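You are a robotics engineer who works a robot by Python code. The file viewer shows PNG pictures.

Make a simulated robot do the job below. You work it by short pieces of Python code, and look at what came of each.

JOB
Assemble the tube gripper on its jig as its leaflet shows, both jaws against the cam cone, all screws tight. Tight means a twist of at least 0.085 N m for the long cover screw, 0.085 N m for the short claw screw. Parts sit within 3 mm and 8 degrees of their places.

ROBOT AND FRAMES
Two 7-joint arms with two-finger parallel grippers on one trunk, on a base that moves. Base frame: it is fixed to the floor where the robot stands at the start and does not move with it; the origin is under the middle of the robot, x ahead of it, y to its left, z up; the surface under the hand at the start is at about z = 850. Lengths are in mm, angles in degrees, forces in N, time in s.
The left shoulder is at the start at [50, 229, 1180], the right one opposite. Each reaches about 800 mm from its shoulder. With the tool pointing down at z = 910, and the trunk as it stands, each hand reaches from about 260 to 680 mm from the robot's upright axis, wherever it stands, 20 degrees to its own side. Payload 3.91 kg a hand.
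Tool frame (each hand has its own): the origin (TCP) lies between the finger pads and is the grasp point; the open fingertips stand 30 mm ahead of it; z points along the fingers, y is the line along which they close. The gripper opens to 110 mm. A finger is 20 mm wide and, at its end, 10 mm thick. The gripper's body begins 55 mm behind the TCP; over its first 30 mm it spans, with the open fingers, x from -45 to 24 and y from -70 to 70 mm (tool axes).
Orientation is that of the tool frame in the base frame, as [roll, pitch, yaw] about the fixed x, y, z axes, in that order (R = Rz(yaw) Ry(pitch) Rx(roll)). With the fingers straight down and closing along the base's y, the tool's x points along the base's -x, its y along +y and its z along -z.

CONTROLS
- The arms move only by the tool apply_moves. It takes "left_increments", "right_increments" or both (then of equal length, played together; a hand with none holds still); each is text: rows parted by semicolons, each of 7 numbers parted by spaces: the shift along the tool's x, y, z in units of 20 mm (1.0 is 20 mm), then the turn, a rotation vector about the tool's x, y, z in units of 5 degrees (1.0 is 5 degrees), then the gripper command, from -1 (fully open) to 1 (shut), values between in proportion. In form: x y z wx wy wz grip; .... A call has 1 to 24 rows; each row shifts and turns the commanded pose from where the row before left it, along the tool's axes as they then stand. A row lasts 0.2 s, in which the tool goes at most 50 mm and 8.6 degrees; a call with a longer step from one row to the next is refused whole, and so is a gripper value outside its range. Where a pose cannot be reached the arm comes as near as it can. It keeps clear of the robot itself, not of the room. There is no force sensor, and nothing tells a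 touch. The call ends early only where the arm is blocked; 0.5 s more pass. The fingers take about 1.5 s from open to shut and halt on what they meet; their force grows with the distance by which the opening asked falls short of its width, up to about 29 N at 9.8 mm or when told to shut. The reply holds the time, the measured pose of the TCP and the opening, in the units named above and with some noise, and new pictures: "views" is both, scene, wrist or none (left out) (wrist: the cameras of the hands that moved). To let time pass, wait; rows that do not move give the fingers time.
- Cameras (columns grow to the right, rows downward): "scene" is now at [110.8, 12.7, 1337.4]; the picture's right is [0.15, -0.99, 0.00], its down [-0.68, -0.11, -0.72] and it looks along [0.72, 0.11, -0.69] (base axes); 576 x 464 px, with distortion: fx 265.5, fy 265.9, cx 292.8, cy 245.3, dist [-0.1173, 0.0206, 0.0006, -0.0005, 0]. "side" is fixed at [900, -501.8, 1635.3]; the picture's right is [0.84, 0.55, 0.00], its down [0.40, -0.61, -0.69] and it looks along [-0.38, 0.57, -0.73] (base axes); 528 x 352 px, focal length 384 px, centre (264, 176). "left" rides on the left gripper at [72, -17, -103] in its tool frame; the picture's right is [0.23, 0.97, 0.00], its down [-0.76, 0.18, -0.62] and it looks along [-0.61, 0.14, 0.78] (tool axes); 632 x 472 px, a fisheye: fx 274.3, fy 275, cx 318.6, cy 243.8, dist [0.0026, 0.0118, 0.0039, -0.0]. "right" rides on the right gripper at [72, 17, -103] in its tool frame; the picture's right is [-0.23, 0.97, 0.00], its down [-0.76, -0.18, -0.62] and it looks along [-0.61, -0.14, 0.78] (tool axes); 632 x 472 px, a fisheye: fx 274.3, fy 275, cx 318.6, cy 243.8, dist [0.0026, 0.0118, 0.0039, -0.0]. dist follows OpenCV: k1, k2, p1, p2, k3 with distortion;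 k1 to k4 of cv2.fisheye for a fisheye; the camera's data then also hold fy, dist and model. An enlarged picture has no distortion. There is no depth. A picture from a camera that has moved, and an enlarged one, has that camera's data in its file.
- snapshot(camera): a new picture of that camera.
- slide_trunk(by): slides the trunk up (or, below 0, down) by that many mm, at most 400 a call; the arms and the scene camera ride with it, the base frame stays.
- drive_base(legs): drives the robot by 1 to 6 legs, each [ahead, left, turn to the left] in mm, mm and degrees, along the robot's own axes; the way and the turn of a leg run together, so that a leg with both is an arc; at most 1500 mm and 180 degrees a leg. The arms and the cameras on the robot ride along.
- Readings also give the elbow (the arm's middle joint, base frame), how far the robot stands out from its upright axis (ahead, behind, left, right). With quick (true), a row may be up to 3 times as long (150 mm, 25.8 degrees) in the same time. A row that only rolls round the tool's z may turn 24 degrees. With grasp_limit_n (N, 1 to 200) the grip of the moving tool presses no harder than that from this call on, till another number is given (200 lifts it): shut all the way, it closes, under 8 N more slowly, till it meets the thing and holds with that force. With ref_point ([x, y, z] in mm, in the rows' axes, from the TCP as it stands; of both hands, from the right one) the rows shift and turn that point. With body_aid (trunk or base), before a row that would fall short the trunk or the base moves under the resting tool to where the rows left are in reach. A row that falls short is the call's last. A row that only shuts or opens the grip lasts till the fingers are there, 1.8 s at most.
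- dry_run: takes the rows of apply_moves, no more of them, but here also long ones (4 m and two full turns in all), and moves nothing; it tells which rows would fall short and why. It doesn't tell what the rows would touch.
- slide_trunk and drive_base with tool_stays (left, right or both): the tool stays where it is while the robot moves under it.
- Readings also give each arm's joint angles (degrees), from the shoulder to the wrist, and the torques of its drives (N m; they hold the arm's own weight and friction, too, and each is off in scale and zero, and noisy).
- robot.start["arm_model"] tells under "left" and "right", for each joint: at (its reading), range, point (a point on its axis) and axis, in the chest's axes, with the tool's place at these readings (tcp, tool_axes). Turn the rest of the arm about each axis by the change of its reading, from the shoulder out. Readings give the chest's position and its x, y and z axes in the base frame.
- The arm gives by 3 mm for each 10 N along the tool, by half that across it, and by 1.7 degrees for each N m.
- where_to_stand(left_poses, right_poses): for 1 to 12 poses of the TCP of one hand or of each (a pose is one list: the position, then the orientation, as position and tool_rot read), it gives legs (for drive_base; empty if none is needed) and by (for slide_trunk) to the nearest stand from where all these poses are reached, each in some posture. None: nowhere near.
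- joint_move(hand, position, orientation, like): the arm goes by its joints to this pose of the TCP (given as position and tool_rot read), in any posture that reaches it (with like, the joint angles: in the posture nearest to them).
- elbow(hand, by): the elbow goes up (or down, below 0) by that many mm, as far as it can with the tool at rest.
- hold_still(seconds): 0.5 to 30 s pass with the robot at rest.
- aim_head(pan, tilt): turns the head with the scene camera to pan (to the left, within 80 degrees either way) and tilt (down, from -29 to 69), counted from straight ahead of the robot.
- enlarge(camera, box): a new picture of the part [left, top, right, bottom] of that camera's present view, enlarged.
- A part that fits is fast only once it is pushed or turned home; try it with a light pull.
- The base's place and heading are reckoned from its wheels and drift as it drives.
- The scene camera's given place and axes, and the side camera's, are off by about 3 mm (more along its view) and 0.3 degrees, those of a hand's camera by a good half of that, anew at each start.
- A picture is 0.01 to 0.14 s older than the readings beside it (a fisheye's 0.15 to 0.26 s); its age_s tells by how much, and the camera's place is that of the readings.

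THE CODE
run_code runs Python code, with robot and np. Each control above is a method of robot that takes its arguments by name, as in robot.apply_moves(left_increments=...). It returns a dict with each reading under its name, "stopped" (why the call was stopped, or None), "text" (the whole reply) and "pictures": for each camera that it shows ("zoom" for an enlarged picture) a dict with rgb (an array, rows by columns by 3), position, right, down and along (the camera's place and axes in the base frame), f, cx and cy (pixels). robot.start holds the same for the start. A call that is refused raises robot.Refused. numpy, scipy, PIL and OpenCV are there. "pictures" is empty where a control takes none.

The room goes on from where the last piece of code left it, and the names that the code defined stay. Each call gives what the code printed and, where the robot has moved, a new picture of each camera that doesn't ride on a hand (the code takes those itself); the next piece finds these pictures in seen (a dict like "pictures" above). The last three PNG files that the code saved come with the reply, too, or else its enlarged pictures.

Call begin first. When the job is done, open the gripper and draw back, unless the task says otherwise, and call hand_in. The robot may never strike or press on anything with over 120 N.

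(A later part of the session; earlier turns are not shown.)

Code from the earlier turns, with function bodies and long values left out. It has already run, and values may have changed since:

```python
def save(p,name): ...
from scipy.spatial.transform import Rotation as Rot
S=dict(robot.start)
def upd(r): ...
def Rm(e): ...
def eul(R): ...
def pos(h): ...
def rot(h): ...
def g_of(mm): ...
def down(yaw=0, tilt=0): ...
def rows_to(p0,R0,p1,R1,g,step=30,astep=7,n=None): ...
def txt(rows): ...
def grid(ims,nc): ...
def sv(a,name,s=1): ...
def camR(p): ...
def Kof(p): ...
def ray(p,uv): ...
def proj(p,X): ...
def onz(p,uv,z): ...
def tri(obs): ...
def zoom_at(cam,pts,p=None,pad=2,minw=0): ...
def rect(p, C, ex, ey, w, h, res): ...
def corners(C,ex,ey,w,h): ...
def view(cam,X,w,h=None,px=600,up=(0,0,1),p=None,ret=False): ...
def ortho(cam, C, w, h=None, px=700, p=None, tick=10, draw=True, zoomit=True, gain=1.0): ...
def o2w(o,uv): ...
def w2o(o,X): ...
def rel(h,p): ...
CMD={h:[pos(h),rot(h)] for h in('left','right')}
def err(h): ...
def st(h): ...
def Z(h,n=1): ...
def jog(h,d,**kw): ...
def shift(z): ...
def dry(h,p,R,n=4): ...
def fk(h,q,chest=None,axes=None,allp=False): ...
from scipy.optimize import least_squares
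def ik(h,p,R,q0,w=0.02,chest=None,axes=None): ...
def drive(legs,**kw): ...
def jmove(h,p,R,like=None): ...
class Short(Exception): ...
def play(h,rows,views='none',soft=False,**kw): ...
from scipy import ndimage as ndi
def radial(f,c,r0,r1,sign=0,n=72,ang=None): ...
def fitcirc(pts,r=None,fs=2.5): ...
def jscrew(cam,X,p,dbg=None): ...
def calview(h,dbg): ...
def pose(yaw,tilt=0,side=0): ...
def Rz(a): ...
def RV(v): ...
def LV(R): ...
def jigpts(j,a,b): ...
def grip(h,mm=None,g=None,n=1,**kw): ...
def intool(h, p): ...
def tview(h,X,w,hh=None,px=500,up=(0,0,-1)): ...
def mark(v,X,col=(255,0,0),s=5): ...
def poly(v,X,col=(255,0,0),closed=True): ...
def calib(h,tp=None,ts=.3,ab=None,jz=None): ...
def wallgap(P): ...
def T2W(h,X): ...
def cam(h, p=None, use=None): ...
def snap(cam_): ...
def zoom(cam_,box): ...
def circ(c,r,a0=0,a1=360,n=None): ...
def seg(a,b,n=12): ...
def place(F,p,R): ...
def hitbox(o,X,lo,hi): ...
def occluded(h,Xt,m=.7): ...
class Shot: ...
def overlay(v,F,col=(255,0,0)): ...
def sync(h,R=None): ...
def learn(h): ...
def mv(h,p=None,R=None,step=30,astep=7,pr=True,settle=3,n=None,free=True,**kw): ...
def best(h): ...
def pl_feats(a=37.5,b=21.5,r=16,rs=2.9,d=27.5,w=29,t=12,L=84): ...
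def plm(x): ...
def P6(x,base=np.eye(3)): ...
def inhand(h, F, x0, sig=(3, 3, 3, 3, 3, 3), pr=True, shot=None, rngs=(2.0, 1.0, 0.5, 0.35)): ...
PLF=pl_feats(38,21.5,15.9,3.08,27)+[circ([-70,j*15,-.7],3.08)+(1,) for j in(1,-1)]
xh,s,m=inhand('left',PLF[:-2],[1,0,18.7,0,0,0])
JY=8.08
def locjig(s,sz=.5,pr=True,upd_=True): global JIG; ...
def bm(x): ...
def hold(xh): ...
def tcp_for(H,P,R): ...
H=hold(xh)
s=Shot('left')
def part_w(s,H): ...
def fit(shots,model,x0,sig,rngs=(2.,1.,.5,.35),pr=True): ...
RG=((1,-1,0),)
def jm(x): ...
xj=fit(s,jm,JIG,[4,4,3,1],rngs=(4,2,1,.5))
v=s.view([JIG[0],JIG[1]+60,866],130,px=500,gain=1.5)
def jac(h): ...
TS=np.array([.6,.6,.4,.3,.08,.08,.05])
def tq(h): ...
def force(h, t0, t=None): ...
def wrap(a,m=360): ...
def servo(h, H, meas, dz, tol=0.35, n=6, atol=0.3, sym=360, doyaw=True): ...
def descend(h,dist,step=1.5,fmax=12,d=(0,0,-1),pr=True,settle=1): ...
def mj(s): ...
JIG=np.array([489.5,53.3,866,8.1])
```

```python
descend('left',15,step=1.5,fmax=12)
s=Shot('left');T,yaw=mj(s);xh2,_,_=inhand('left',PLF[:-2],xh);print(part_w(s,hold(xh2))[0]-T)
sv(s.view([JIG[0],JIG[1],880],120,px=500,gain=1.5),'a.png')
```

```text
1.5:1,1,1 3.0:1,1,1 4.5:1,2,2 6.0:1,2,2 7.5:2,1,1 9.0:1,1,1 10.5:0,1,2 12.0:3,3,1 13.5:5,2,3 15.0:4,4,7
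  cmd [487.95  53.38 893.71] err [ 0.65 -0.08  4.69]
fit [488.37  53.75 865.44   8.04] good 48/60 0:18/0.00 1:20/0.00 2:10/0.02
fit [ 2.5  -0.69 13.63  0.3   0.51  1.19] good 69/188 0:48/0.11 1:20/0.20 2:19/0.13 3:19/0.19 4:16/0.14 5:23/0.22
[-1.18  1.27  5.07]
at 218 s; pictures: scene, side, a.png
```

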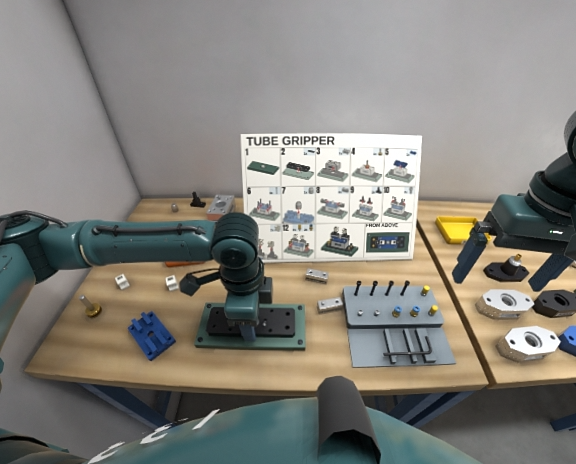

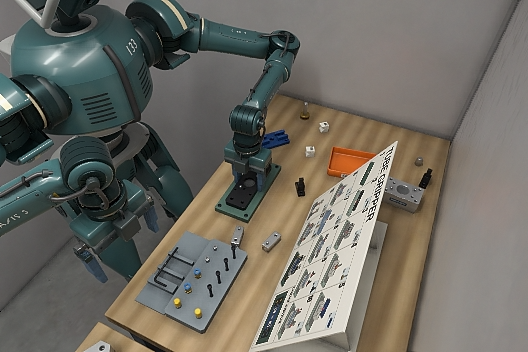

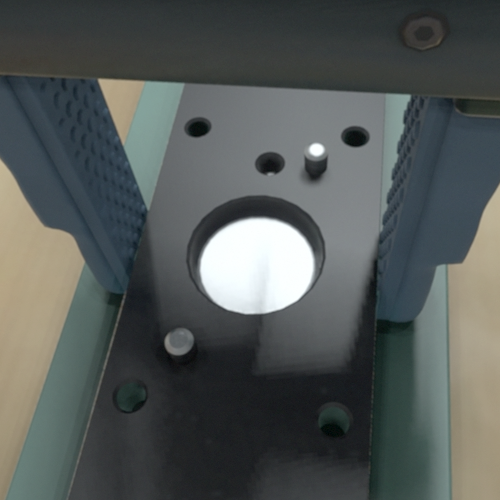

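```python
st_=Shot('left','t')
for x0 in (xh,):
    x2,_,m=inhand('left',PLF[1:-2],x0,shot=st_,rngs=(1.,.7,.5,.35))
print(part_w(s,hold(x2))[0]-T)
v=st_.view([10,0,19],110,px=600,gain=1.8);overlay(v,m(xh));overlay(v,m(x2),(0,255,0))
v2=view('scene',[470,54,872],200,100,px=900)
sv(grid([v['rgb']],1),'a.png');sv(v2,'b.png')
```

```text
fit [ 0.68 -0.09 18.63  0.21  0.09 -0.62] good 75/140 0:28/0.02 1:28/0.02 2:18/0.15 3:21/0.12 4:24/0.22
[-0.32 -0.43  0.07]
at 218 s; pictures: a.png, b.png
```

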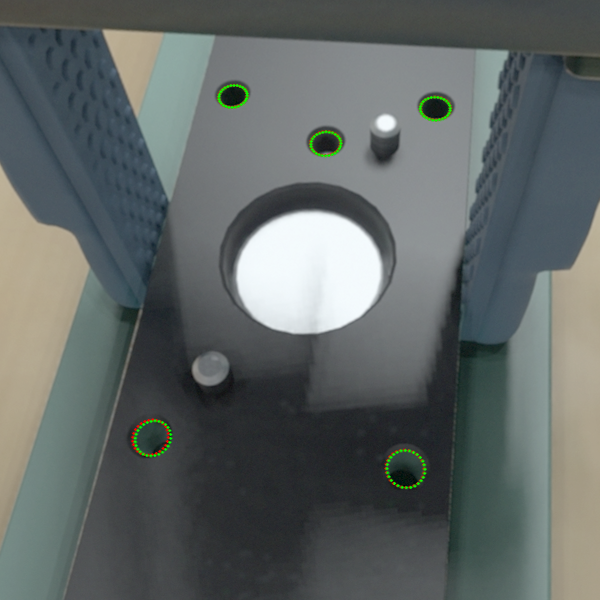

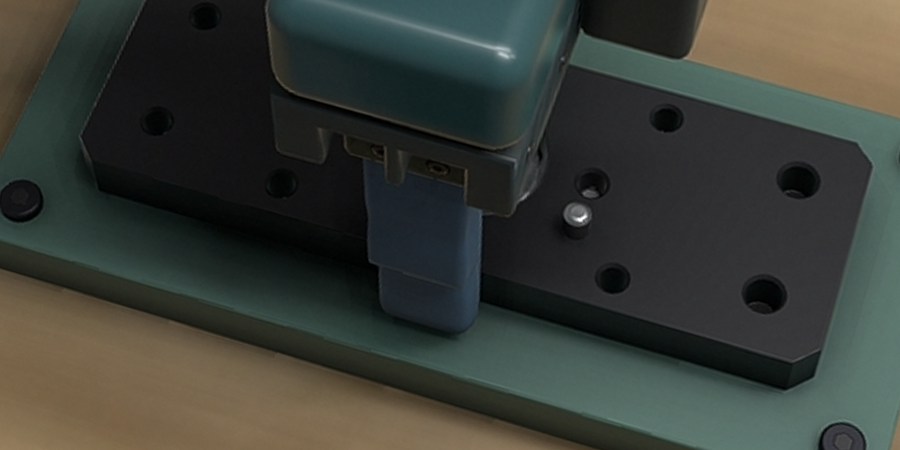

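```python
descend('left',3,step=1.5,fmax=15)
descend('left',6,step=2,fmax=25,d=(0,0,1))
grip('left',80,n=1)
jog('left',[0,0,45],step=15)
s=Shot('left');xj=fit(s,jm,JIG,[4,4,3,1],rngs=(3,1.5,.7,.35))
pm=lambda x:place(PLF[:-2],x[:3],P6(x))
x=fit(s,pm,[xj[0],xj[1],xj[2]+14,xj[3]-90,0,0],[1,1,1,1,1,1],rngs=(1,.6,.35))
sv(overlay(s.view([JIG[0],JIG[1],880],130,px=600,gain=1.5),pm(x)),'a.png')
```

```text
1.5:-3,-1,7 3.0:1,-2,7
  cmd [487.95  53.38 890.71] err [ 0.75 -0.08  7.69]
2.0:-1,3,-6 4.0:0,2,-8 6.0:-2,0,-12
  cmd [487.95  53.38 896.71] err [ 0.75 -0.08  1.69]
left [488.   52.4 943.8] [180.   -0.2  98.3] err [ 0.05 -0.98  2.09] [0.11 0.1  0.11] gap 79.8 q [76.6, 41.8, -84.0, 121.3, 79.8, -92.7, -3.0]
fit [488.9   54.05 864.85   8.05] good 58/60 0:20/0.00 1:20/0.02 2:18/0.03
fit [488.49  54.7  882.28 -81.46   2.44   0.09] good 74/188 0:43/0.13 1:26/0.18 2:27/0.14 3:18/0.11 4:19/0.14 5:23/0.36
at 223 s; pictures: scene, side, a.png
```

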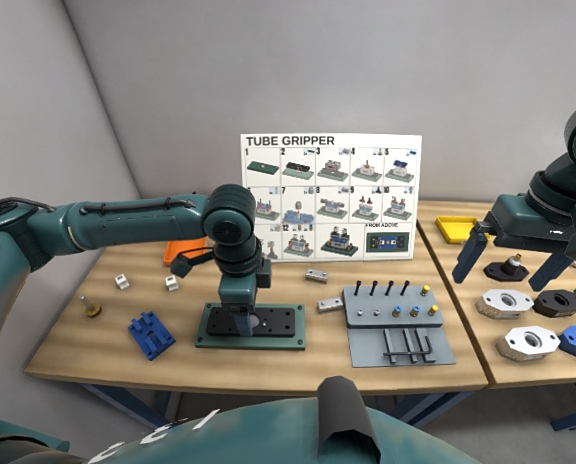

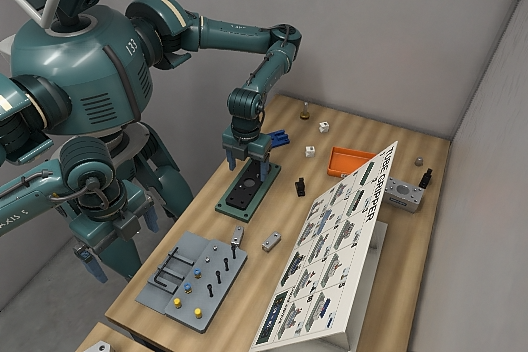

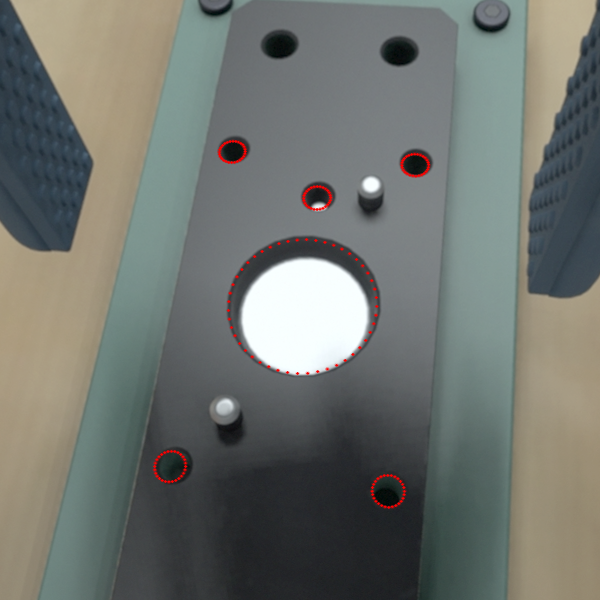

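```python
def plo(x): return [circ([0,0,0],x[0],n=48)+(1,)]+[circ([i*38,j*21.5,0],x[1])+(1,) for i in(1,-1) for j in(1,-1)]+[circ([27,0,0],x[1])+(1,)]
pm=lambda x:place(plo(x[4:6]),x[:3],x[3])
x=fit(s,pm,[xj[0],xj[1],xj[2]+14,xj[3]-90,16.8,3.9],[1,1,1,1,.5,.5],rngs=(.8,.5,.35));print(x[:4]-xj)
xpl=x.copy()
v=s.ortho([x[0],x[1],x[2]],190,80,px=1140,gain=1.5);overlay(v,pm(x));sv(v,'a.png')
```

```text
fit [488.68  53.74 879.57 -81.69  16.66   3.85] good 161/188 0:48/0.00 1:28/0.03 2:28/0.02 3:28/0.00 4:10/0.12 5:28/0.11
[ -0.22  -0.31  14.72 -89.74]
at 223 s; pictures: a.png
```

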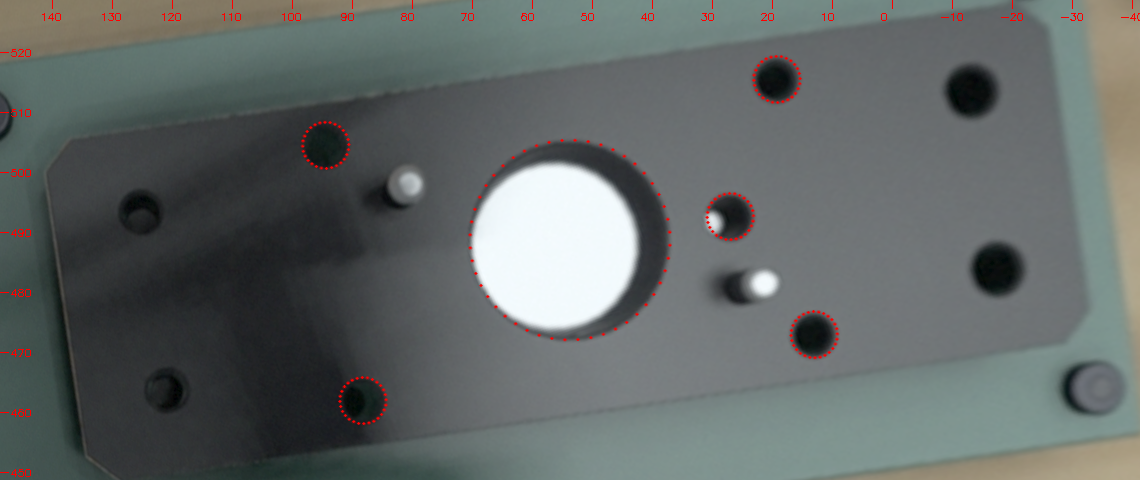

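```python
JIG=np.array([488.6,53.8,865.2,8.08]);PLATE_OFF=xpl[:4]-xj
mv('left',[470,120,1060],down(0))
def goto(x,y,th):
    bx,by,bt=S['robot x, y, heading'];d=Rz(-bt)@np.array([x-bx,y-by,0]);legs=[]
    if np.hypot(*d[:2])>3: legs.append([float(d[0]),float(d[1]),0])
    if abs(th-bt)>1: legs.append([0,0,float(th-bt)])
    return drive(legs)
goto(120,-30,-40)
st('left');st('right')
dry('left',[800,260,1020],down(0))
```

```text
left [ 469.8  120.2 1059.5] [-179.8    0.2  180. ] err [-0.2  0.2 -0.5] [-0.2 -0.2 -0. ] gap 79.8 q [89.1, 55.2, -73.6, 126.9, 99.1, -102.5, 72.6]
STOPPED: stopped in leg 1: the robot was blocked (the scanner: something stands in an arm's way); the commanded pose is now the measured one
base [118.6, -43.8, 0.1] chest [119.7, -39.1, 1179.4] out [426.0, 295.0, 537.0, 555.0]
left [ 469.9  160.5 1060.5] [-179.8    0.1  179.7] err [0. 0. 0.] [0. 0. 0.] gap 79.8 q [89.1, 55.2, -73.6, 126.9, 99.1, -102.5, 72.5]
right [ 501.1 -285.9 1078.1] [-180.    -0.1 -180. ] err [0. 0. 0.] [0. 0. 0.] gap 109.6 q [92.2, 60.5, -74.7, 119.5, 99.7, -104.3, 60.4]
left hand would fall short: row 4 (row 4: the arm is stretched; short by 23.0 mm and 0.0 degrees; no clear posture reaches the last pose from here; it does with the base 100.0 mm ahead and 0.0 to the left; it does with the tool turned by [21.0, -21.0, 0.0] degrees about the base axes; with body_aid the robot looks for a place from which the rows are in reach)
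at 230 s; pictures: scene, side
```

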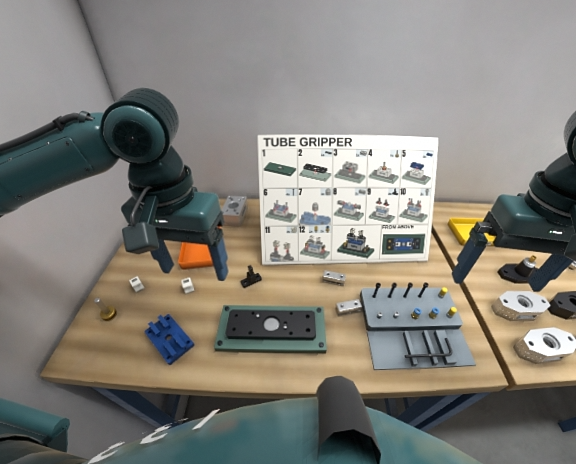

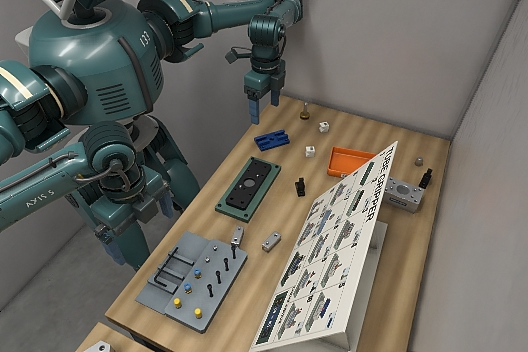

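```python
print(S['left_elbow'],wallgap(S['left_elbow']),tq('left'))
mv('left',[560,40,1060],down(0));print(S['left_elbow'],wallgap(S['left_elbow']),S['stands out'])
drive([[0,0,-40]])
st('left');st('right');print(S['left_elbow'])
dry('left',[800,260,1020],down(0))
```

```text
[362.0, 437.4, 1182.9] 55.610280000000024 [ 9.23  0.75  5.17 -1.09  0.1   0.18  0.  ]
left [ 560.6   38.8 1061.4] [-179.9   -0.1 -179.5] err [ 0.6 -1.2  1.4] [-0.1  0.1  0.5] gap 79.8 q [90.3, 27.0, -77.4, 99.5, 92.6, -102.5, 73.1]
[454.9, 312.3, 1182.2] 192.151278 [486.0, 295.0, 415.0, 555.0]
base [118.3, -36.9, -39.3] chest [119.7, -39.2, 1179.4] out [486.0, 295.0, 415.0, 555.0]
left [ 510.7 -260.  1059.4] [-179.9   -0.1  140.7] err [0. 0. 0.] [0. 0. 0.] gap 79.8 q [90.3, 27.0, -77.4, 99.5, 92.6, -102.5, 73.1]
right [ 255.1 -470.3 1077.8] [180.   -0.2 140.3] err [0. 0. 0.] [0. 0. 0.] gap 109.6 q [92.2, 60.5, -74.7, 119.5, 99.7, -104.3, 60.4]
[604.6, 17.8, 1186.4]
every row is in reach
at 235 s; pictures: scene, side
```

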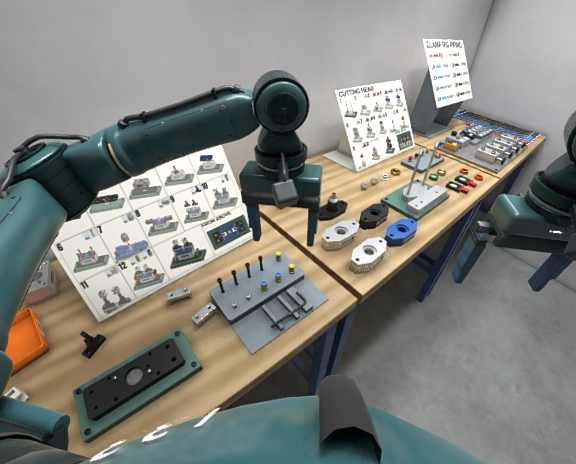

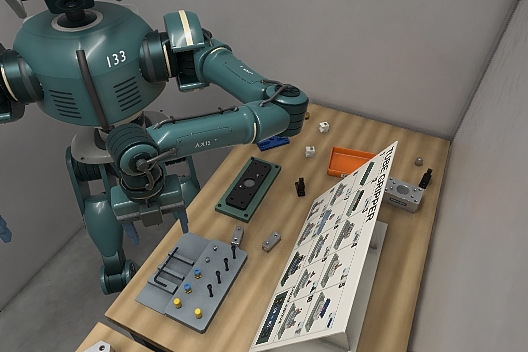

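```python
def elb(h='left'): print('  elbow',S[h+'_elbow'],'wall gap',round(wallgap(S[h+'_elbow'])))
def path(h,wps,**kw):
    for p_,R_ in wps:
        mv(h,p_,R_,pr=False,**kw)
        if h=='left' and wallgap(S['left_elbow'])<85: elb()
    st(h);elb(h)
path('left',[([630,-60,1060],down(-25)),([670,150,1060],down(-10)),([720,280,1040],down(0)),([815,265,1020],down(0))])
s=Shot('left');sv(s.p,'b.png')
o=s.ortho([835,290,890],240,160,px=1000);sv(o,'a.png')
```

```text
left [ 812.2  266.  1020.8] [179.9   0.2 179.9] err [-2.24  0.8   0.64] [ 0.08 -0.16 -0.08] gap 79.8 q [86.0, 89.5, -80.5, 66.3, 87.6, -94.9, 16.2]
  elbow [520.6, 329.1, 1185.0] wall gap 184
at 243 s; pictures: scene, side, b.png, a.png
```

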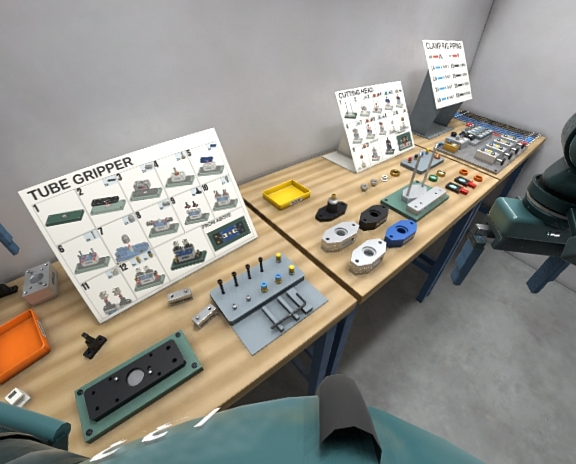

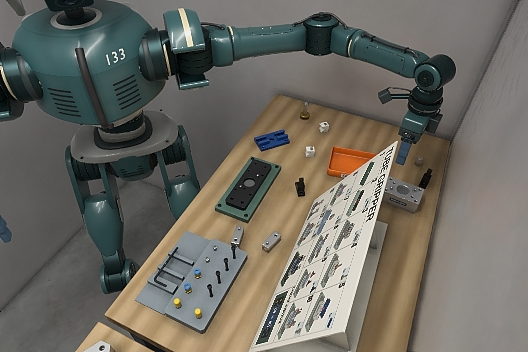

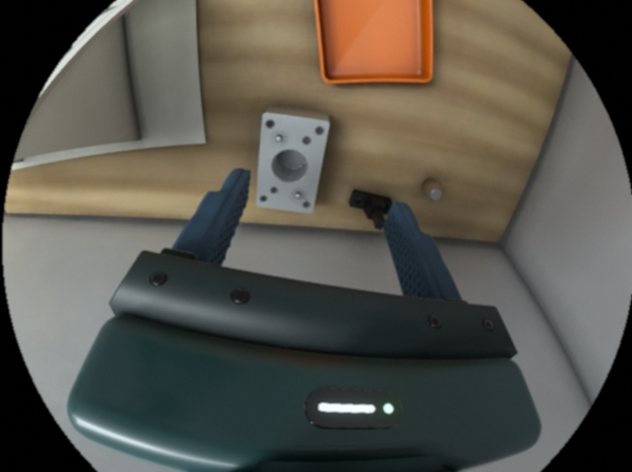

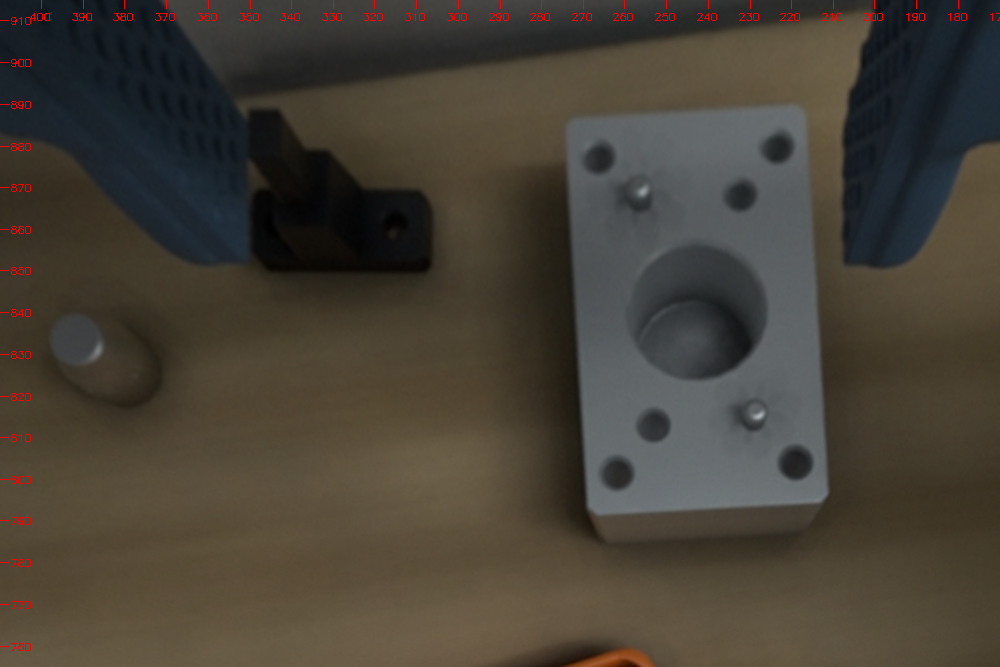

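```python
mv('left',[835,243,965],down(3.3),settle=4)
s=Shot('left')
def bodyf(rb=16.7,r=3.85,a=27,b=12,a2=27,b2=12): return [circ([0,0,0],rb,n=48)+(1,)]+[circ([i*38,j*21.5,0],r)+(1,) for i in(1,-1) for j in(1,-1)]+[circ([a,-b,0],r)+(1,),circ([-a2,b2,0],r)+(1,)]
bm_=lambda x:place(bodyf(*x[4:10]),x[:3],x[3])
xb=fit(s,bm_,[840,242.5,890,3.3,16.7,3.85,27,12,27,12],[4,4,4,3,1,.5,2,2,2,2],rngs=(3,1.5,.7,.35))
v=s.view(xb[:3]-[0,0,8],120,px=800,gain=1.3);sv(overlay(v,bm_(xb)),'a.png')
```

```text
left [834.  243.2 965.4] [ 179.9    0.1 -176.9] err [-1.   0.2  0.4] [ 0.11 -0.09 -0.2 ] gap 79.8 q [79.7, 83.8, -83.7, 60.6, 90.8, -86.0, 19.4]
fit [840.28 242.74 890.4    3.29  16.4    3.57  27.33  12.13  27.14  12.07] good 106/216 0:40/0.11 1:28/0.12 2:27/0.15 3:28/0.23 4:28/0.19 5:25/0.12 6:27/0.10
at 244 s; pictures: scene, side, a.png
```

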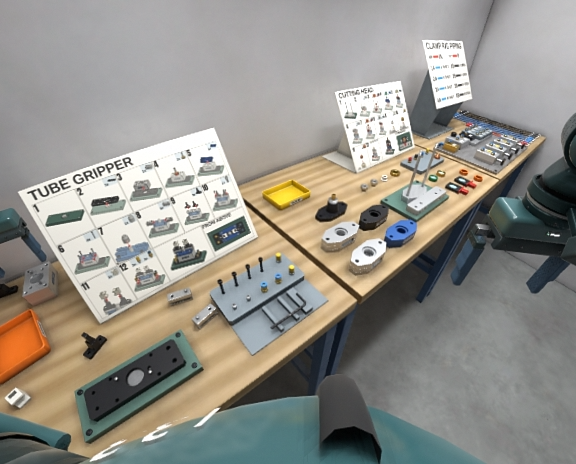

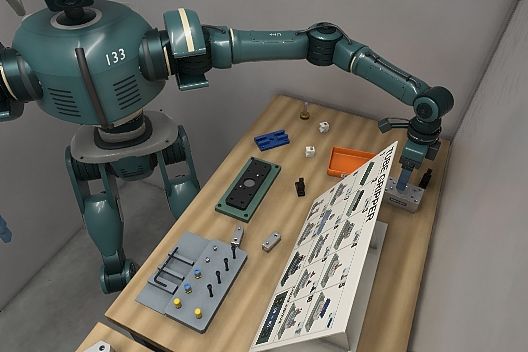

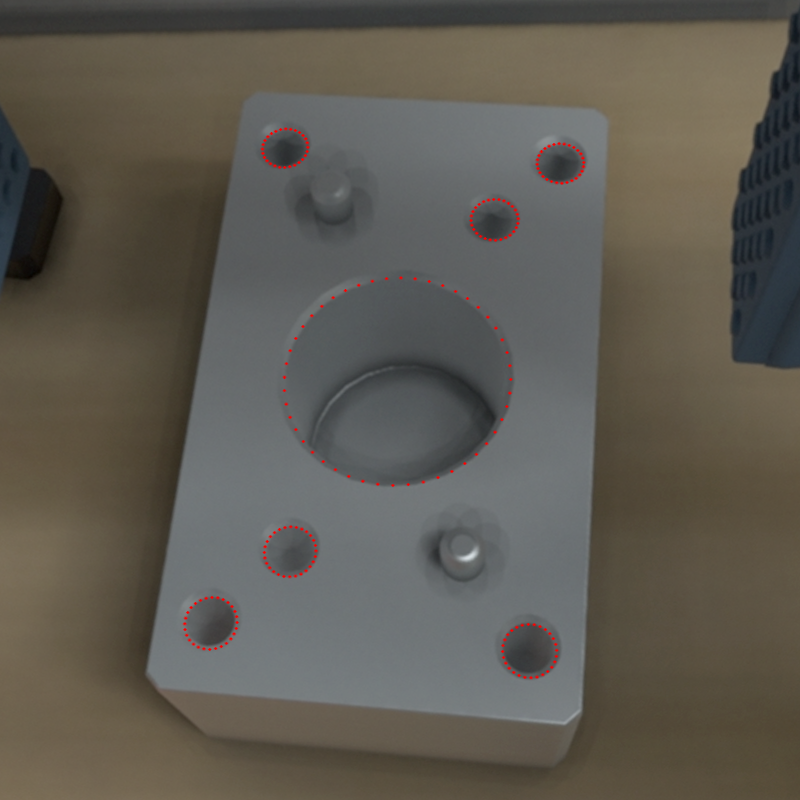

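```python
def rectf(a,b,z=0,m=3,n=14,sg=()): return [seg([a,-b+m,z],[a,b-m,z],n)+sg,seg([a-m,b,z],[-a+m,b,z],n)+sg,seg([-a,b-m,z],[-a,-b+m,z],n)+sg,seg([-a+m,-b,z],[a-m,-b,z],n)+sg]
bm2=lambda x:place(rectf(x[4],x[5],-.2)+[circ([i*38,j*21.5,-.7],3.1)+(1,) for i in(1,-1) for j in(1,-1)]+[seg([-x[4],20,-x[6]],[-x[4],-20,-x[6]])],x[:3],x[3])
xb2=fit(s,bm2,[*xb[:4],47.5,29,40],[2,2,2,1,2,2,4])
v=s.view(xb[:3]-[0,0,8],120,px=500,gain=1.3);sv(overlay(v,bm2(xb2)),'a.png')
```

```text
fit [840.43 243.01 891.4    3.42  47.57  28.87  39.77] good 114/180 0:14/0.04 1:14/0.02 2:14/0.02 3:14/0.01 4:28/0.17 5:28/0.22 6:28/0.21 7:28/0.22 8:12/0.00
at 244 s; pictures: a.png
```

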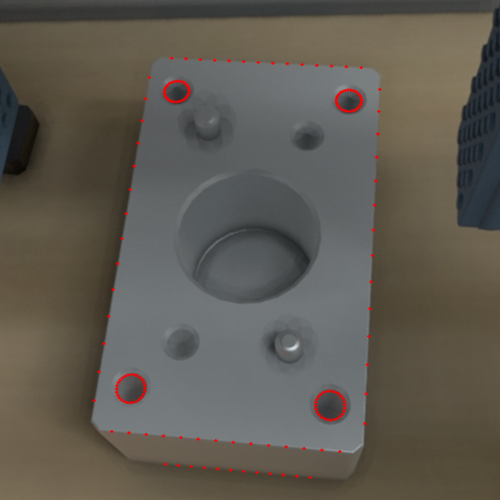

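```python
grip('left',76,n=0)
mv('left',[840.8,243,930],down(3.4),step=12,pr=False)
mv('left',[840.8,243,895],step=10)
print(grip('left',g=1,n=3))
jog('left',[0,0,15],step=5,free=False,pr=False)
jog('left',[-30,15,70],step=15)
BODYF=rectf(47.9,29,-.2)
xh,st_,m=inhand('left',BODYF,[0,0,5,0,0,0],sig=(3,3,3,2,.5,.5))
v=st_.view([5,0,10],130,px=500,gain=1.3);sv(overlay(v,m(xh)),'a.png')
```

```text
left [839.7 244.  894.5] [ 180.    -0.1 -176.4] err [-1.1  1.  -0.5] [-0.01  0.09  0.17] gap 75.9 q [70.4, 79.6, -86.2, 54.4, 96.2, -75.4, 17.1]
57.9
left [812.3 257.2 980.4] [ 180.    -0.1 -176.4] err [ 1.64 -0.93  0.46] [-0.    0.07  0.15] gap 57.9 q [77.1, 89.8, -79.5, 68.1, 90.8, -87.8, 21.6]
fit [-0.5   0.03  5.09 -0.16 -0.57 -0.08] good 31/42 1:8/0.01 2:14/0.02 3:9/0.03
at 253 s; pictures: scene, side, a.png
```

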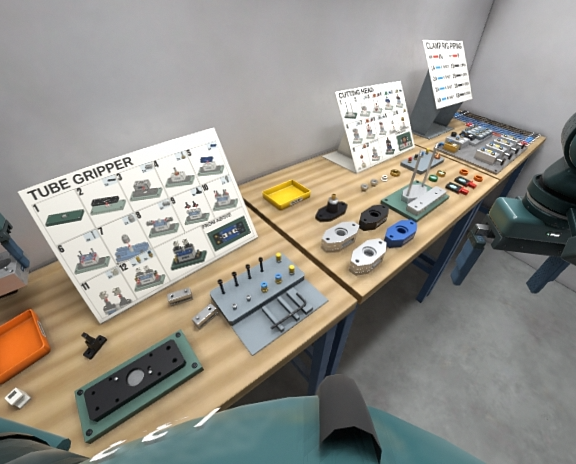

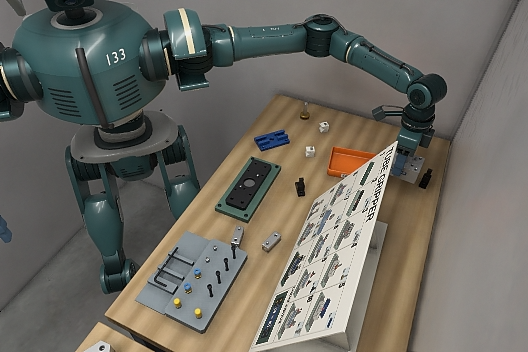

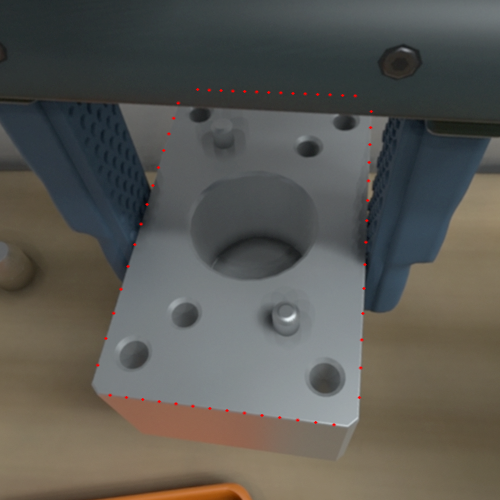

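```python
def come_back():
    path('left',[([720,280,1040],down(0)),([660,150,1060],down(-10)),([620,-60,1060],down(-25)),([510,-260,1060],down(-39))])
    drive([[0,0,-S['robot x, y, heading'][2]]]);goto(90,-95,0)
come_back();st('left');elb()
mv('left',[520,54,1000],down(-40),pr=False)
mv('left',[488,54,965],down(JY-90),settle=4);elb()
xh,st_,m=inhand('left',BODYF,[-.5,0,5,0,0,0],sig=(3,3,3,2,.1,.1))
s=Shot('left');sv(s.p,'b.png')
xj=fit(s,jm,JIG,[8,8,3,2],rngs=(8,4,2,1,.5))
v=s.view([488,90,880],170,px=600,gain=1.3);sv(overlay(v,jm(xj)),'a.png')
```

```text
left [ 510.2 -260.8 1059.5] [-180.     0.   140.7] err [ 0.18 -0.72 -0.45] [-0.    0.   -0.27] gap 57.9 q [90.1, 27.0, -78.3, 99.6, 92.1, -101.5, 73.2]
  elbow [604.6, 18.5, 1188.8] wall gap 503
base [122.6, -38.0, -0.4] chest [122.1, -40.3, 1185.4] out [486.0, 295.0, 415.0, 555.0]
base [89.9, -96.2, -0.6] chest [87.1, -95.0, 1183.6] out [486.0, 295.0, 415.0, 555.0]
left [ 529.1  -23.3 1059.9] [180.    0.  179.6] err [0. 0. 0.] [0. 0. 0.] gap 57.9 q [90.1, 27.1, -78.3, 99.7, 92.1, -101.6, 73.2]
  elbow [426.1, 251.1, 1189.7] wall gap 249
left [489.2  53.1 966.6] [179.9   0.1  97.8] err [ 1.2 -0.9  1.6] [-0.09 -0.11 -0.28] gap 57.9 q [80.7, 44.4, -83.5, 115.8, 84.0, -92.8, -10.6]
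  elbow [374.7, 331.7, 1140.6] wall gap 162
fit [-0.81  0.06  5.46 -0.07 -0.01  0.06] good 29/42 1:9/0.02 2:14/0.05 3:9/0.02
fit [489.33  52.94 865.86   8.1 ] good 57/60 0:20/0.00 1:17/0.02 2:20/0.04
at 270 s; pictures: scene, side, b.png, a.png
```

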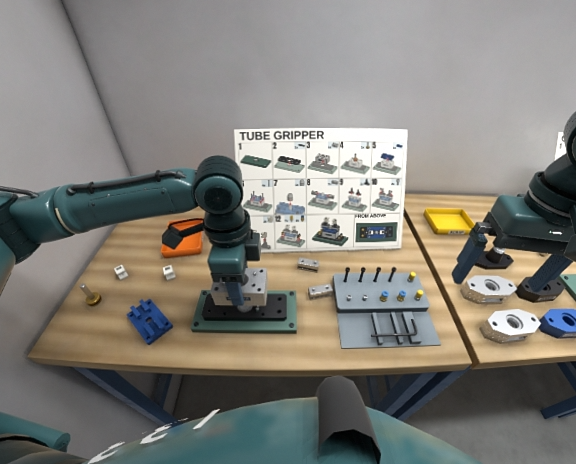

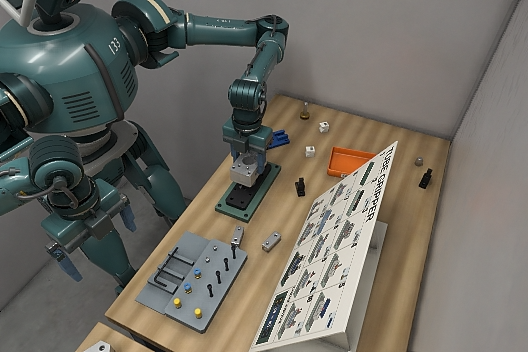

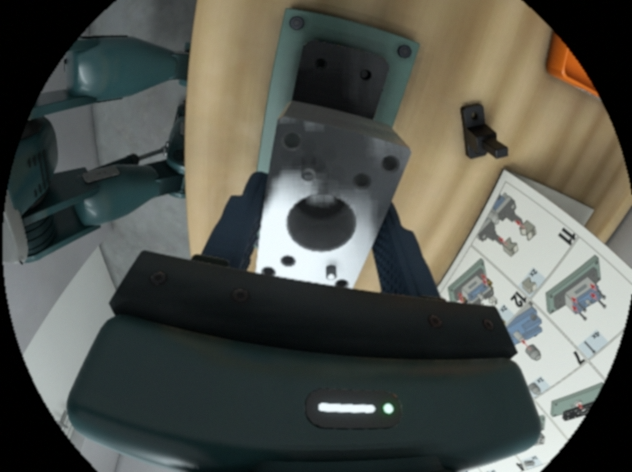

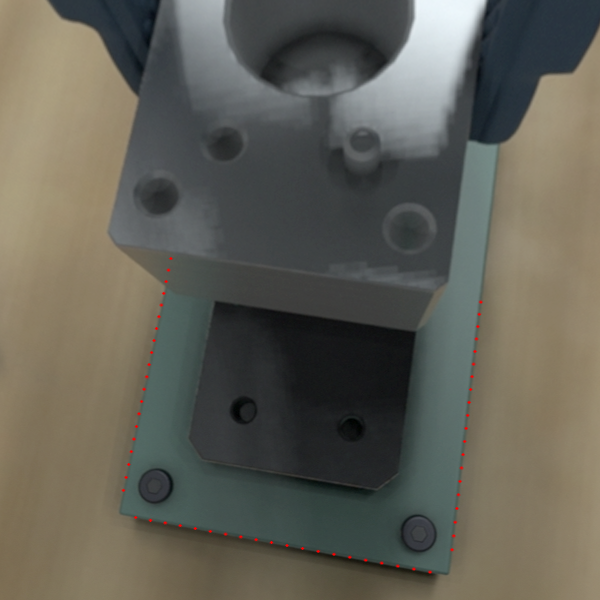

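```python
H=hold([-.6,.05,5.1,-.1,0,0])
JIG=xj.copy()
def mjz(z,off=(-.2,-.25),dy=.2):
    def f(s):
        x=fit(s,jm,JIG,[4,4,3,1],rngs=(3,1.5,.7,.35),pr=False);f.x=x
        if fit.good<30: print('poor jig fit',fit.good,fit.q)
        return x[:3]+[off[0],off[1],z],x[3]-90+dy
    return f
mb=mjz(54.2)
servo('left',H,mb,11,atol=.35)
descend('left',15,step=1.5,fmax=12)
s=Shot('left');T,yaw=mb(s);xh2,_,_=inhand('left',BODYF,xh,sig=(3,3,3,2,.1,.1));print(part_w(s,hold(xh2))[0]-T)
sv(view('scene',[488,54,895],180,110,px=700),'a.png')
```

```text
servo [ -0.2   0.2 -30. ] 0.58 tilt [-0.07  0.09]
  servo [-0.15 -0.43  0.31] 0.03 tilt [-0.04  0.11]
  servo [ 0.66 -0.33 -0.07] 0.0 tilt [-0.05  0.11]
  servo [ 0.66 -0.39 -0.03] 0.01 tilt [-0.05  0.11]
  servo [-0.61  0.46 -0.3 ] 0.02 tilt [-0.03  0.08]
  servo [-0.65  0.39 -0.24] -0.0 tilt [-0.02  0.08]
1.5:-0,-0,1 3.0:-0,0,2 4.5:-0,0,1 6.0:-1,0,1 7.5:1,0,-1 9.0:-1,1,1 10.5:-0,0,1 12.0:-0,1,6 13.5:-1,1,9 15.0:-1,1,11
  cmd [488.75  53.2  920.54] err [0.85 1.4  4.16]
fit [-0.28  0.04  5.52 -0.03 -0.01  0.17] good 30/42 1:9/0.03 2:14/0.03 3:9/0.05
[ 0.42  0.18 -0.02]
at 280 s; pictures: scene, side, a.png
```

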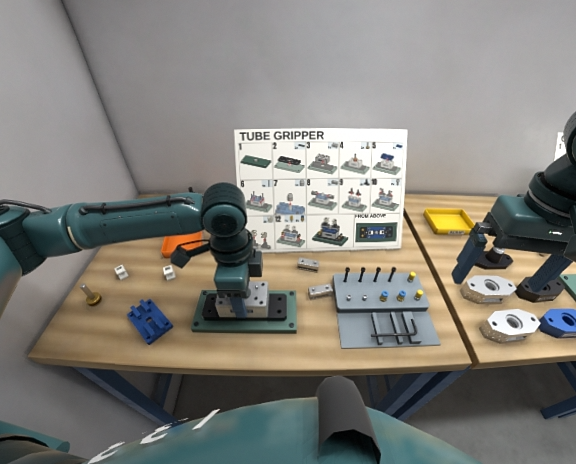

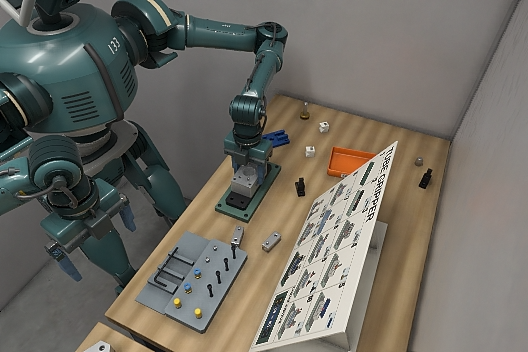

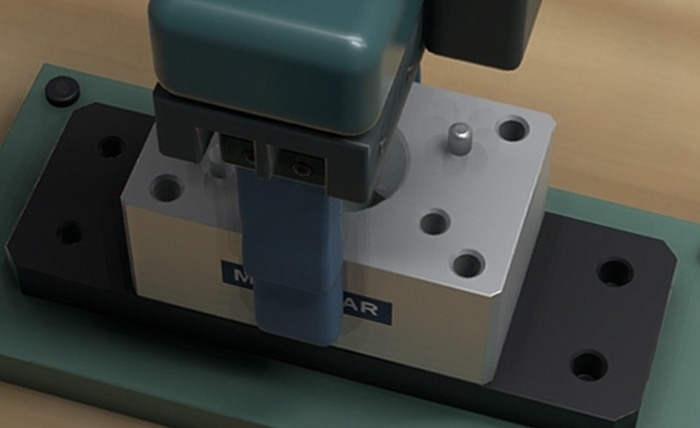

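```python
descend('left',2,step=2,fmax=15,pr=False)
jog('left',[0,0,5],free=False,pr=False)
grip('left',78,n=1)
jog('left',[0,0,55],step=15,settle=4)
s=Shot('left');xj=fit(s,jm,JIG,[4,4,3,1],rngs=(3,1.5,.7,.35))
bm3=lambda x:place(rectf(47.9,29,-.2),x[:3],x[3])
xb=fit(s,bm3,[xj[0],xj[1],xj[2]+54.2,xj[3]-90],[2,2,2,1]);print(xb-xj);BODY_OFF=xb-xj
v1=overlay(s.view(xb[:3],130,px=500,gain=1.3),bm3(xb))
path('left',[([500,200,1010],down(0))])
print(S['robot x, y, heading'])
for base in [(90,-95,0),(0,-95,0),(-50,-60,0),(30,-60,-20)]:
    ch=np.array([base[0],base[1],1180.]);ax=Rz(base[2]).T
    q,e=ik('left',np.array([453,415,930.]),down(8),S['left_joint angles'],chest=ch,axes=ax);_,_,P=fk('left',q,ch,ax,True)
    print(base,q.round(0),round(e,1),P[3].round(0),round(wallgap(P[3])))
sv(v1,'a.png')
```

```text
left [487.9  54.1 978.7] [-179.9    0.1   98.4] err [-0.85  0.9   0.16] [-0.09  0.12 -0.22] gap 78.1 q [81.1, 44.4, -81.5, 116.2, 85.3, -94.7, -9.7]
fit [489.35  53.29 864.77   8.06] good 60/60 0:20/0.00 1:20/0.01 2:20/0.02
fit [489.52  53.01 919.14 -81.74] good 56/56 0:14/0.03 1:14/0.03 2:14/0.04 3:14/0.06
[  0.17  -0.28  54.37 -89.8 ]
  elbow [281.6, 407.7, 1164.2] wall gap 74
left [ 502.2  200.9 1009.9] [-179.5    0.1 -179.9] err [ 1.76  0.72 -0.08] [-0.4  -0.08  0.08] gap 78.1 q [83.4, 66.7, -77.7, 113.5, 90.3, -96.3, 47.4]
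  elbow [281.6, 407.7, 1164.2] wall gap 74
[89.9, -96.2, -0.6]
(90, -95, 0) [ 75.  90. -86.  99.  88. -79.  18.] 0.0 [ 159.  444. 1176.] 21
(0, -95, 0) [ 75.  73. -82.  79.  87. -83.  14.] 0.0 [ 155.  426. 1156.] 39
(-50, -60, 0) [ 77.  63. -81.  71.  85. -85.  16.] 0.0 [ 154.  437. 1147.] 28
(30, -60, -20) [ 80. 112. -95. 103.  91. -75.  18.] 0.0 [ 164.  448. 1196.] 18
at 288 s; pictures: scene, side, a.png
```

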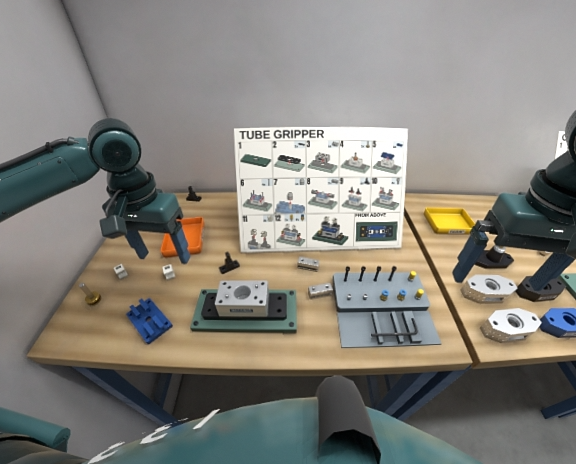

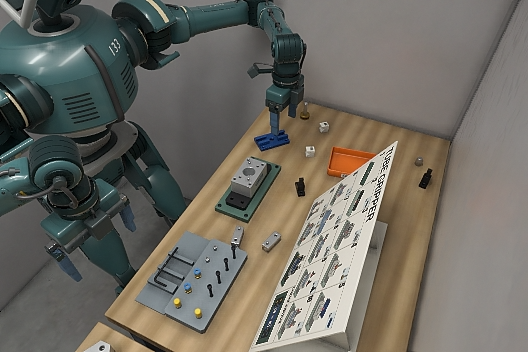

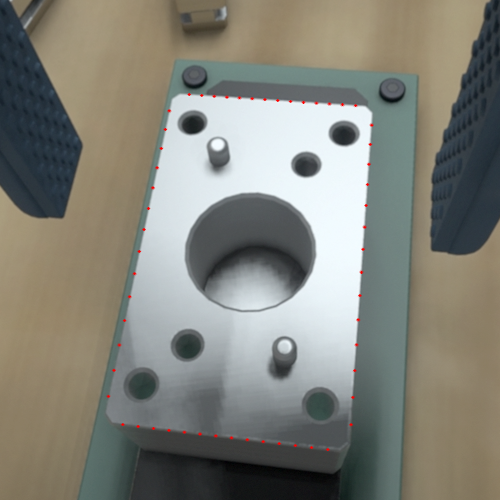

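```python
def standtest(bases,tgts,h='left',zc=1180.):
    for base in bases:
        ch=np.array([base[0],base[1],zc]);ax=Rz(base[2]).T;out=[]
        for tgt,yw in tgts:
            q,e=ik(h,np.array(tgt,float),down(yw),[80,45,-80,80,87,-92,41],chest=ch,axes=ax);_,_,P=fk(h,q,ch,ax,True)
            out.append('q2 %d q4 %d q7 %d e %.0f gap %d'%(q[1],q[3],q[6],e,wallgap(P[3])))
        print(base,' | '.join(out))
standtest([(90,-200,0),(30,-180,0),(0,-150,0),(60,-160,0),(90,-220,0)],[([453,415,930],8),([430,250,900],0),([535,390,900],0),([489,53,950],-82),([590,-200,930],0)])
```

```text
(90, -200, 0) q2 88 q4 77 q7 -3 e 0 gap 126 | q2 90 q4 111 q7 21 e 0 gap 124 | q2 72 q4 62 q7 -10 e 0 gap 158 | q2 60 q4 117 q7 -26 e 0 gap 193 | q2 9 q4 74 q7 64 e 0 gap 437
(30, -180, 0) q2 77 q4 68 q7 -1 e 0 gap 117 | q2 79 q4 102 q7 23 e 0 gap 113 | q2 59 q4 46 q7 -12 e 0 gap 171 | q2 50 q4 103 q7 -30 e 0 gap 204 | q2 -1 q4 49 q7 50 e 0 gap 471
(0, -150, 0) q2 72 q4 68 q7 3 e 0 gap 95 | q2 72 q4 99 q7 27 e 0 gap 96 | q2 52 q4 42 q7 -10 e 0 gap 161 | q2 43 q4 95 q7 -30 e 0 gap 205 | q2 -20 q4 13 q7 34 e 0 gap 532
(60, -160, 0) q2 84 q4 80 q7 4 e 0 gap 89 | q2 82 q4 111 q7 29 e 0 gap 91 | q2 67 q4 63 q7 -4 e 0 gap 127 | q2 51 q4 110 q7 -23 e 0 gap 186 | q2 0 q4 57 q7 58 e 0 gap 451
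(90, -220, 0) q2 87 q4 72 q7 -7 e 0 gap 148 | q2 91 q4 108 q7 17 e 0 gap 143 | q2 70 q4 56 q7 -14 e 0 gap 181 | q2 63 q4 116 q7 -29 e 0 gap 202 | q2 13 q4 77 q7 64 e 0 gap 438
at 288 s; pictures: none, as the robot has not moved
```

```python
goto(90,-210,0)
grip('left',50,n=0)
path('left',[([480,300,1030],down(0)),([470,395,1000],down(8))],settle=4)
s=Shot('left');sv(s.p,'b.png')
v=s.view([453,413,880],100,px=700,gain=1.3);sv(v,'a.png')
sd=snap('side');vs=view('side',[453,413,880],100,px=400,p=sd);sc=snap('scene');vc=view('scene',[453,413,880],100,px=400,p=sc)
sv(grid([vs['rgb'],vc['rgb']],2),'b.png')
```

```text
base [84.8, -205.3, -0.7] chest [87.3, -207.7, 1176.9] out [458.0, 295.0, 572.0, 555.0]
left [471.2 392.8 999.9] [ 179.9   -0.1 -172.3] err [ 0.8  -1.47 -0.07] [ 0.06  0.08 -0.2 ] gap 49.9 q [76.8, 87.3, -73.4, 78.2, 88.6, -93.3, -0.9]
  elbow [178.2, 329.4, 1174.9] wall gap 137
at 295 s; pictures: scene, side, a.png, b.png
```

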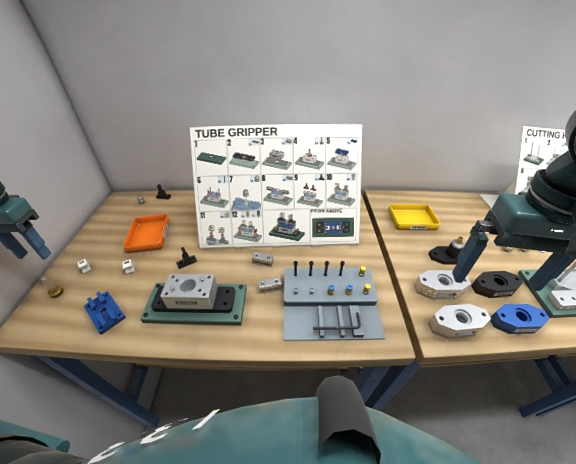

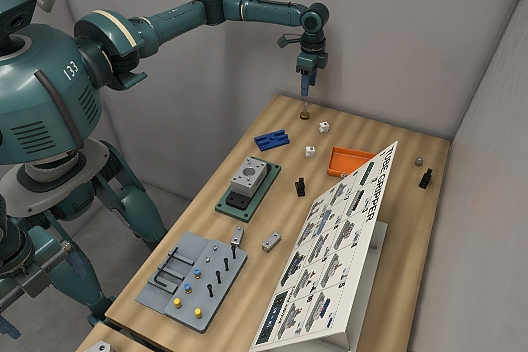

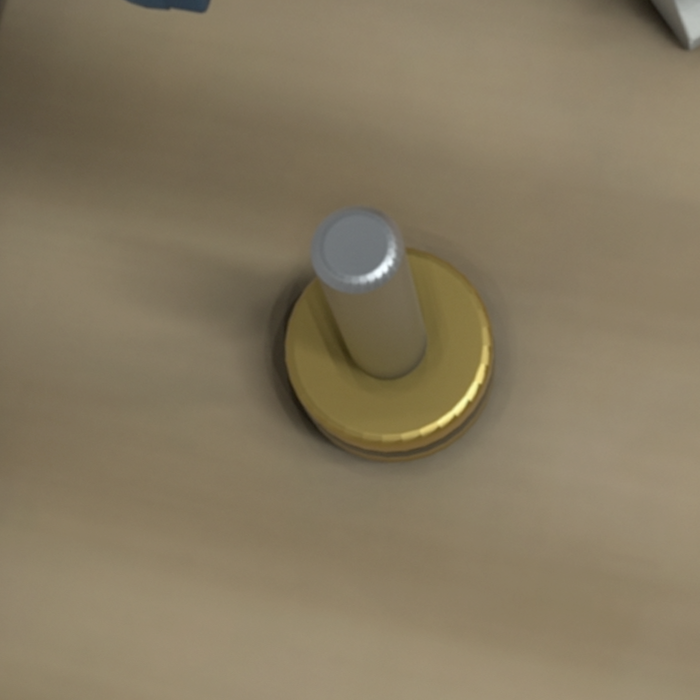

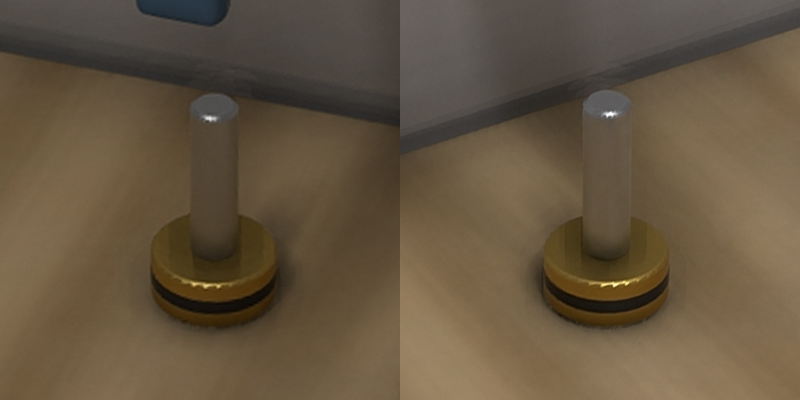

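```python
def pisf(h1=11,h2=56,r1=15.6,r2=6): return [circ([0,0,h1],r1,-130,130,n=30)+((0,0,1),),circ([0,0,h2-1.2],r2,-90,90,n=14)]
v0=onz(v,(388,345),861.5);print(v0,onz(v,(357,246),906))
mv('left',[v0[0]+3,v0[1],950],down(8),settle=4)
s=Shot('left')
pm=lambda x:place([circ([0,0,11],x[2],30,130,n=12)+((0,0,1),),circ([0,0,11],x[2],-130,-30,n=12)+((0,0,1),),circ([0,0,1],x[2],130,230,n=12),circ([0,0,x[3]-1.2],x[4],-90,90,n=14)],[x[0],x[1],850],8)
x=fit(s,pm,[v0[0],v0[1],15.6,56,6],[3,3,1,4,1])
v=s.view([x[0],x[1],880],70,px=600,gain=1.3);sv(overlay(v,pm(x)),'a.png');xpi=x
```

```text
[459.88 411.54 861.5 ] [460.28 411.49 906.  ]
left [462.2 412.7 952.2] [ 179.9    0.  -171.8] err [-0.68  1.16  2.2 ] [0.1  0.01 0.2 ] gap 49.9 q [71.1, 87.8, -76.7, 75.0, 90.7, -84.4, -4.1]
fit [460.88 412.33  15.6   55.4    5.32] good 31/50 0:12/0.17 1:12/0.19 2:12/0.06 3:14/0.05
at 296 s; pictures: scene, side, a.png
```

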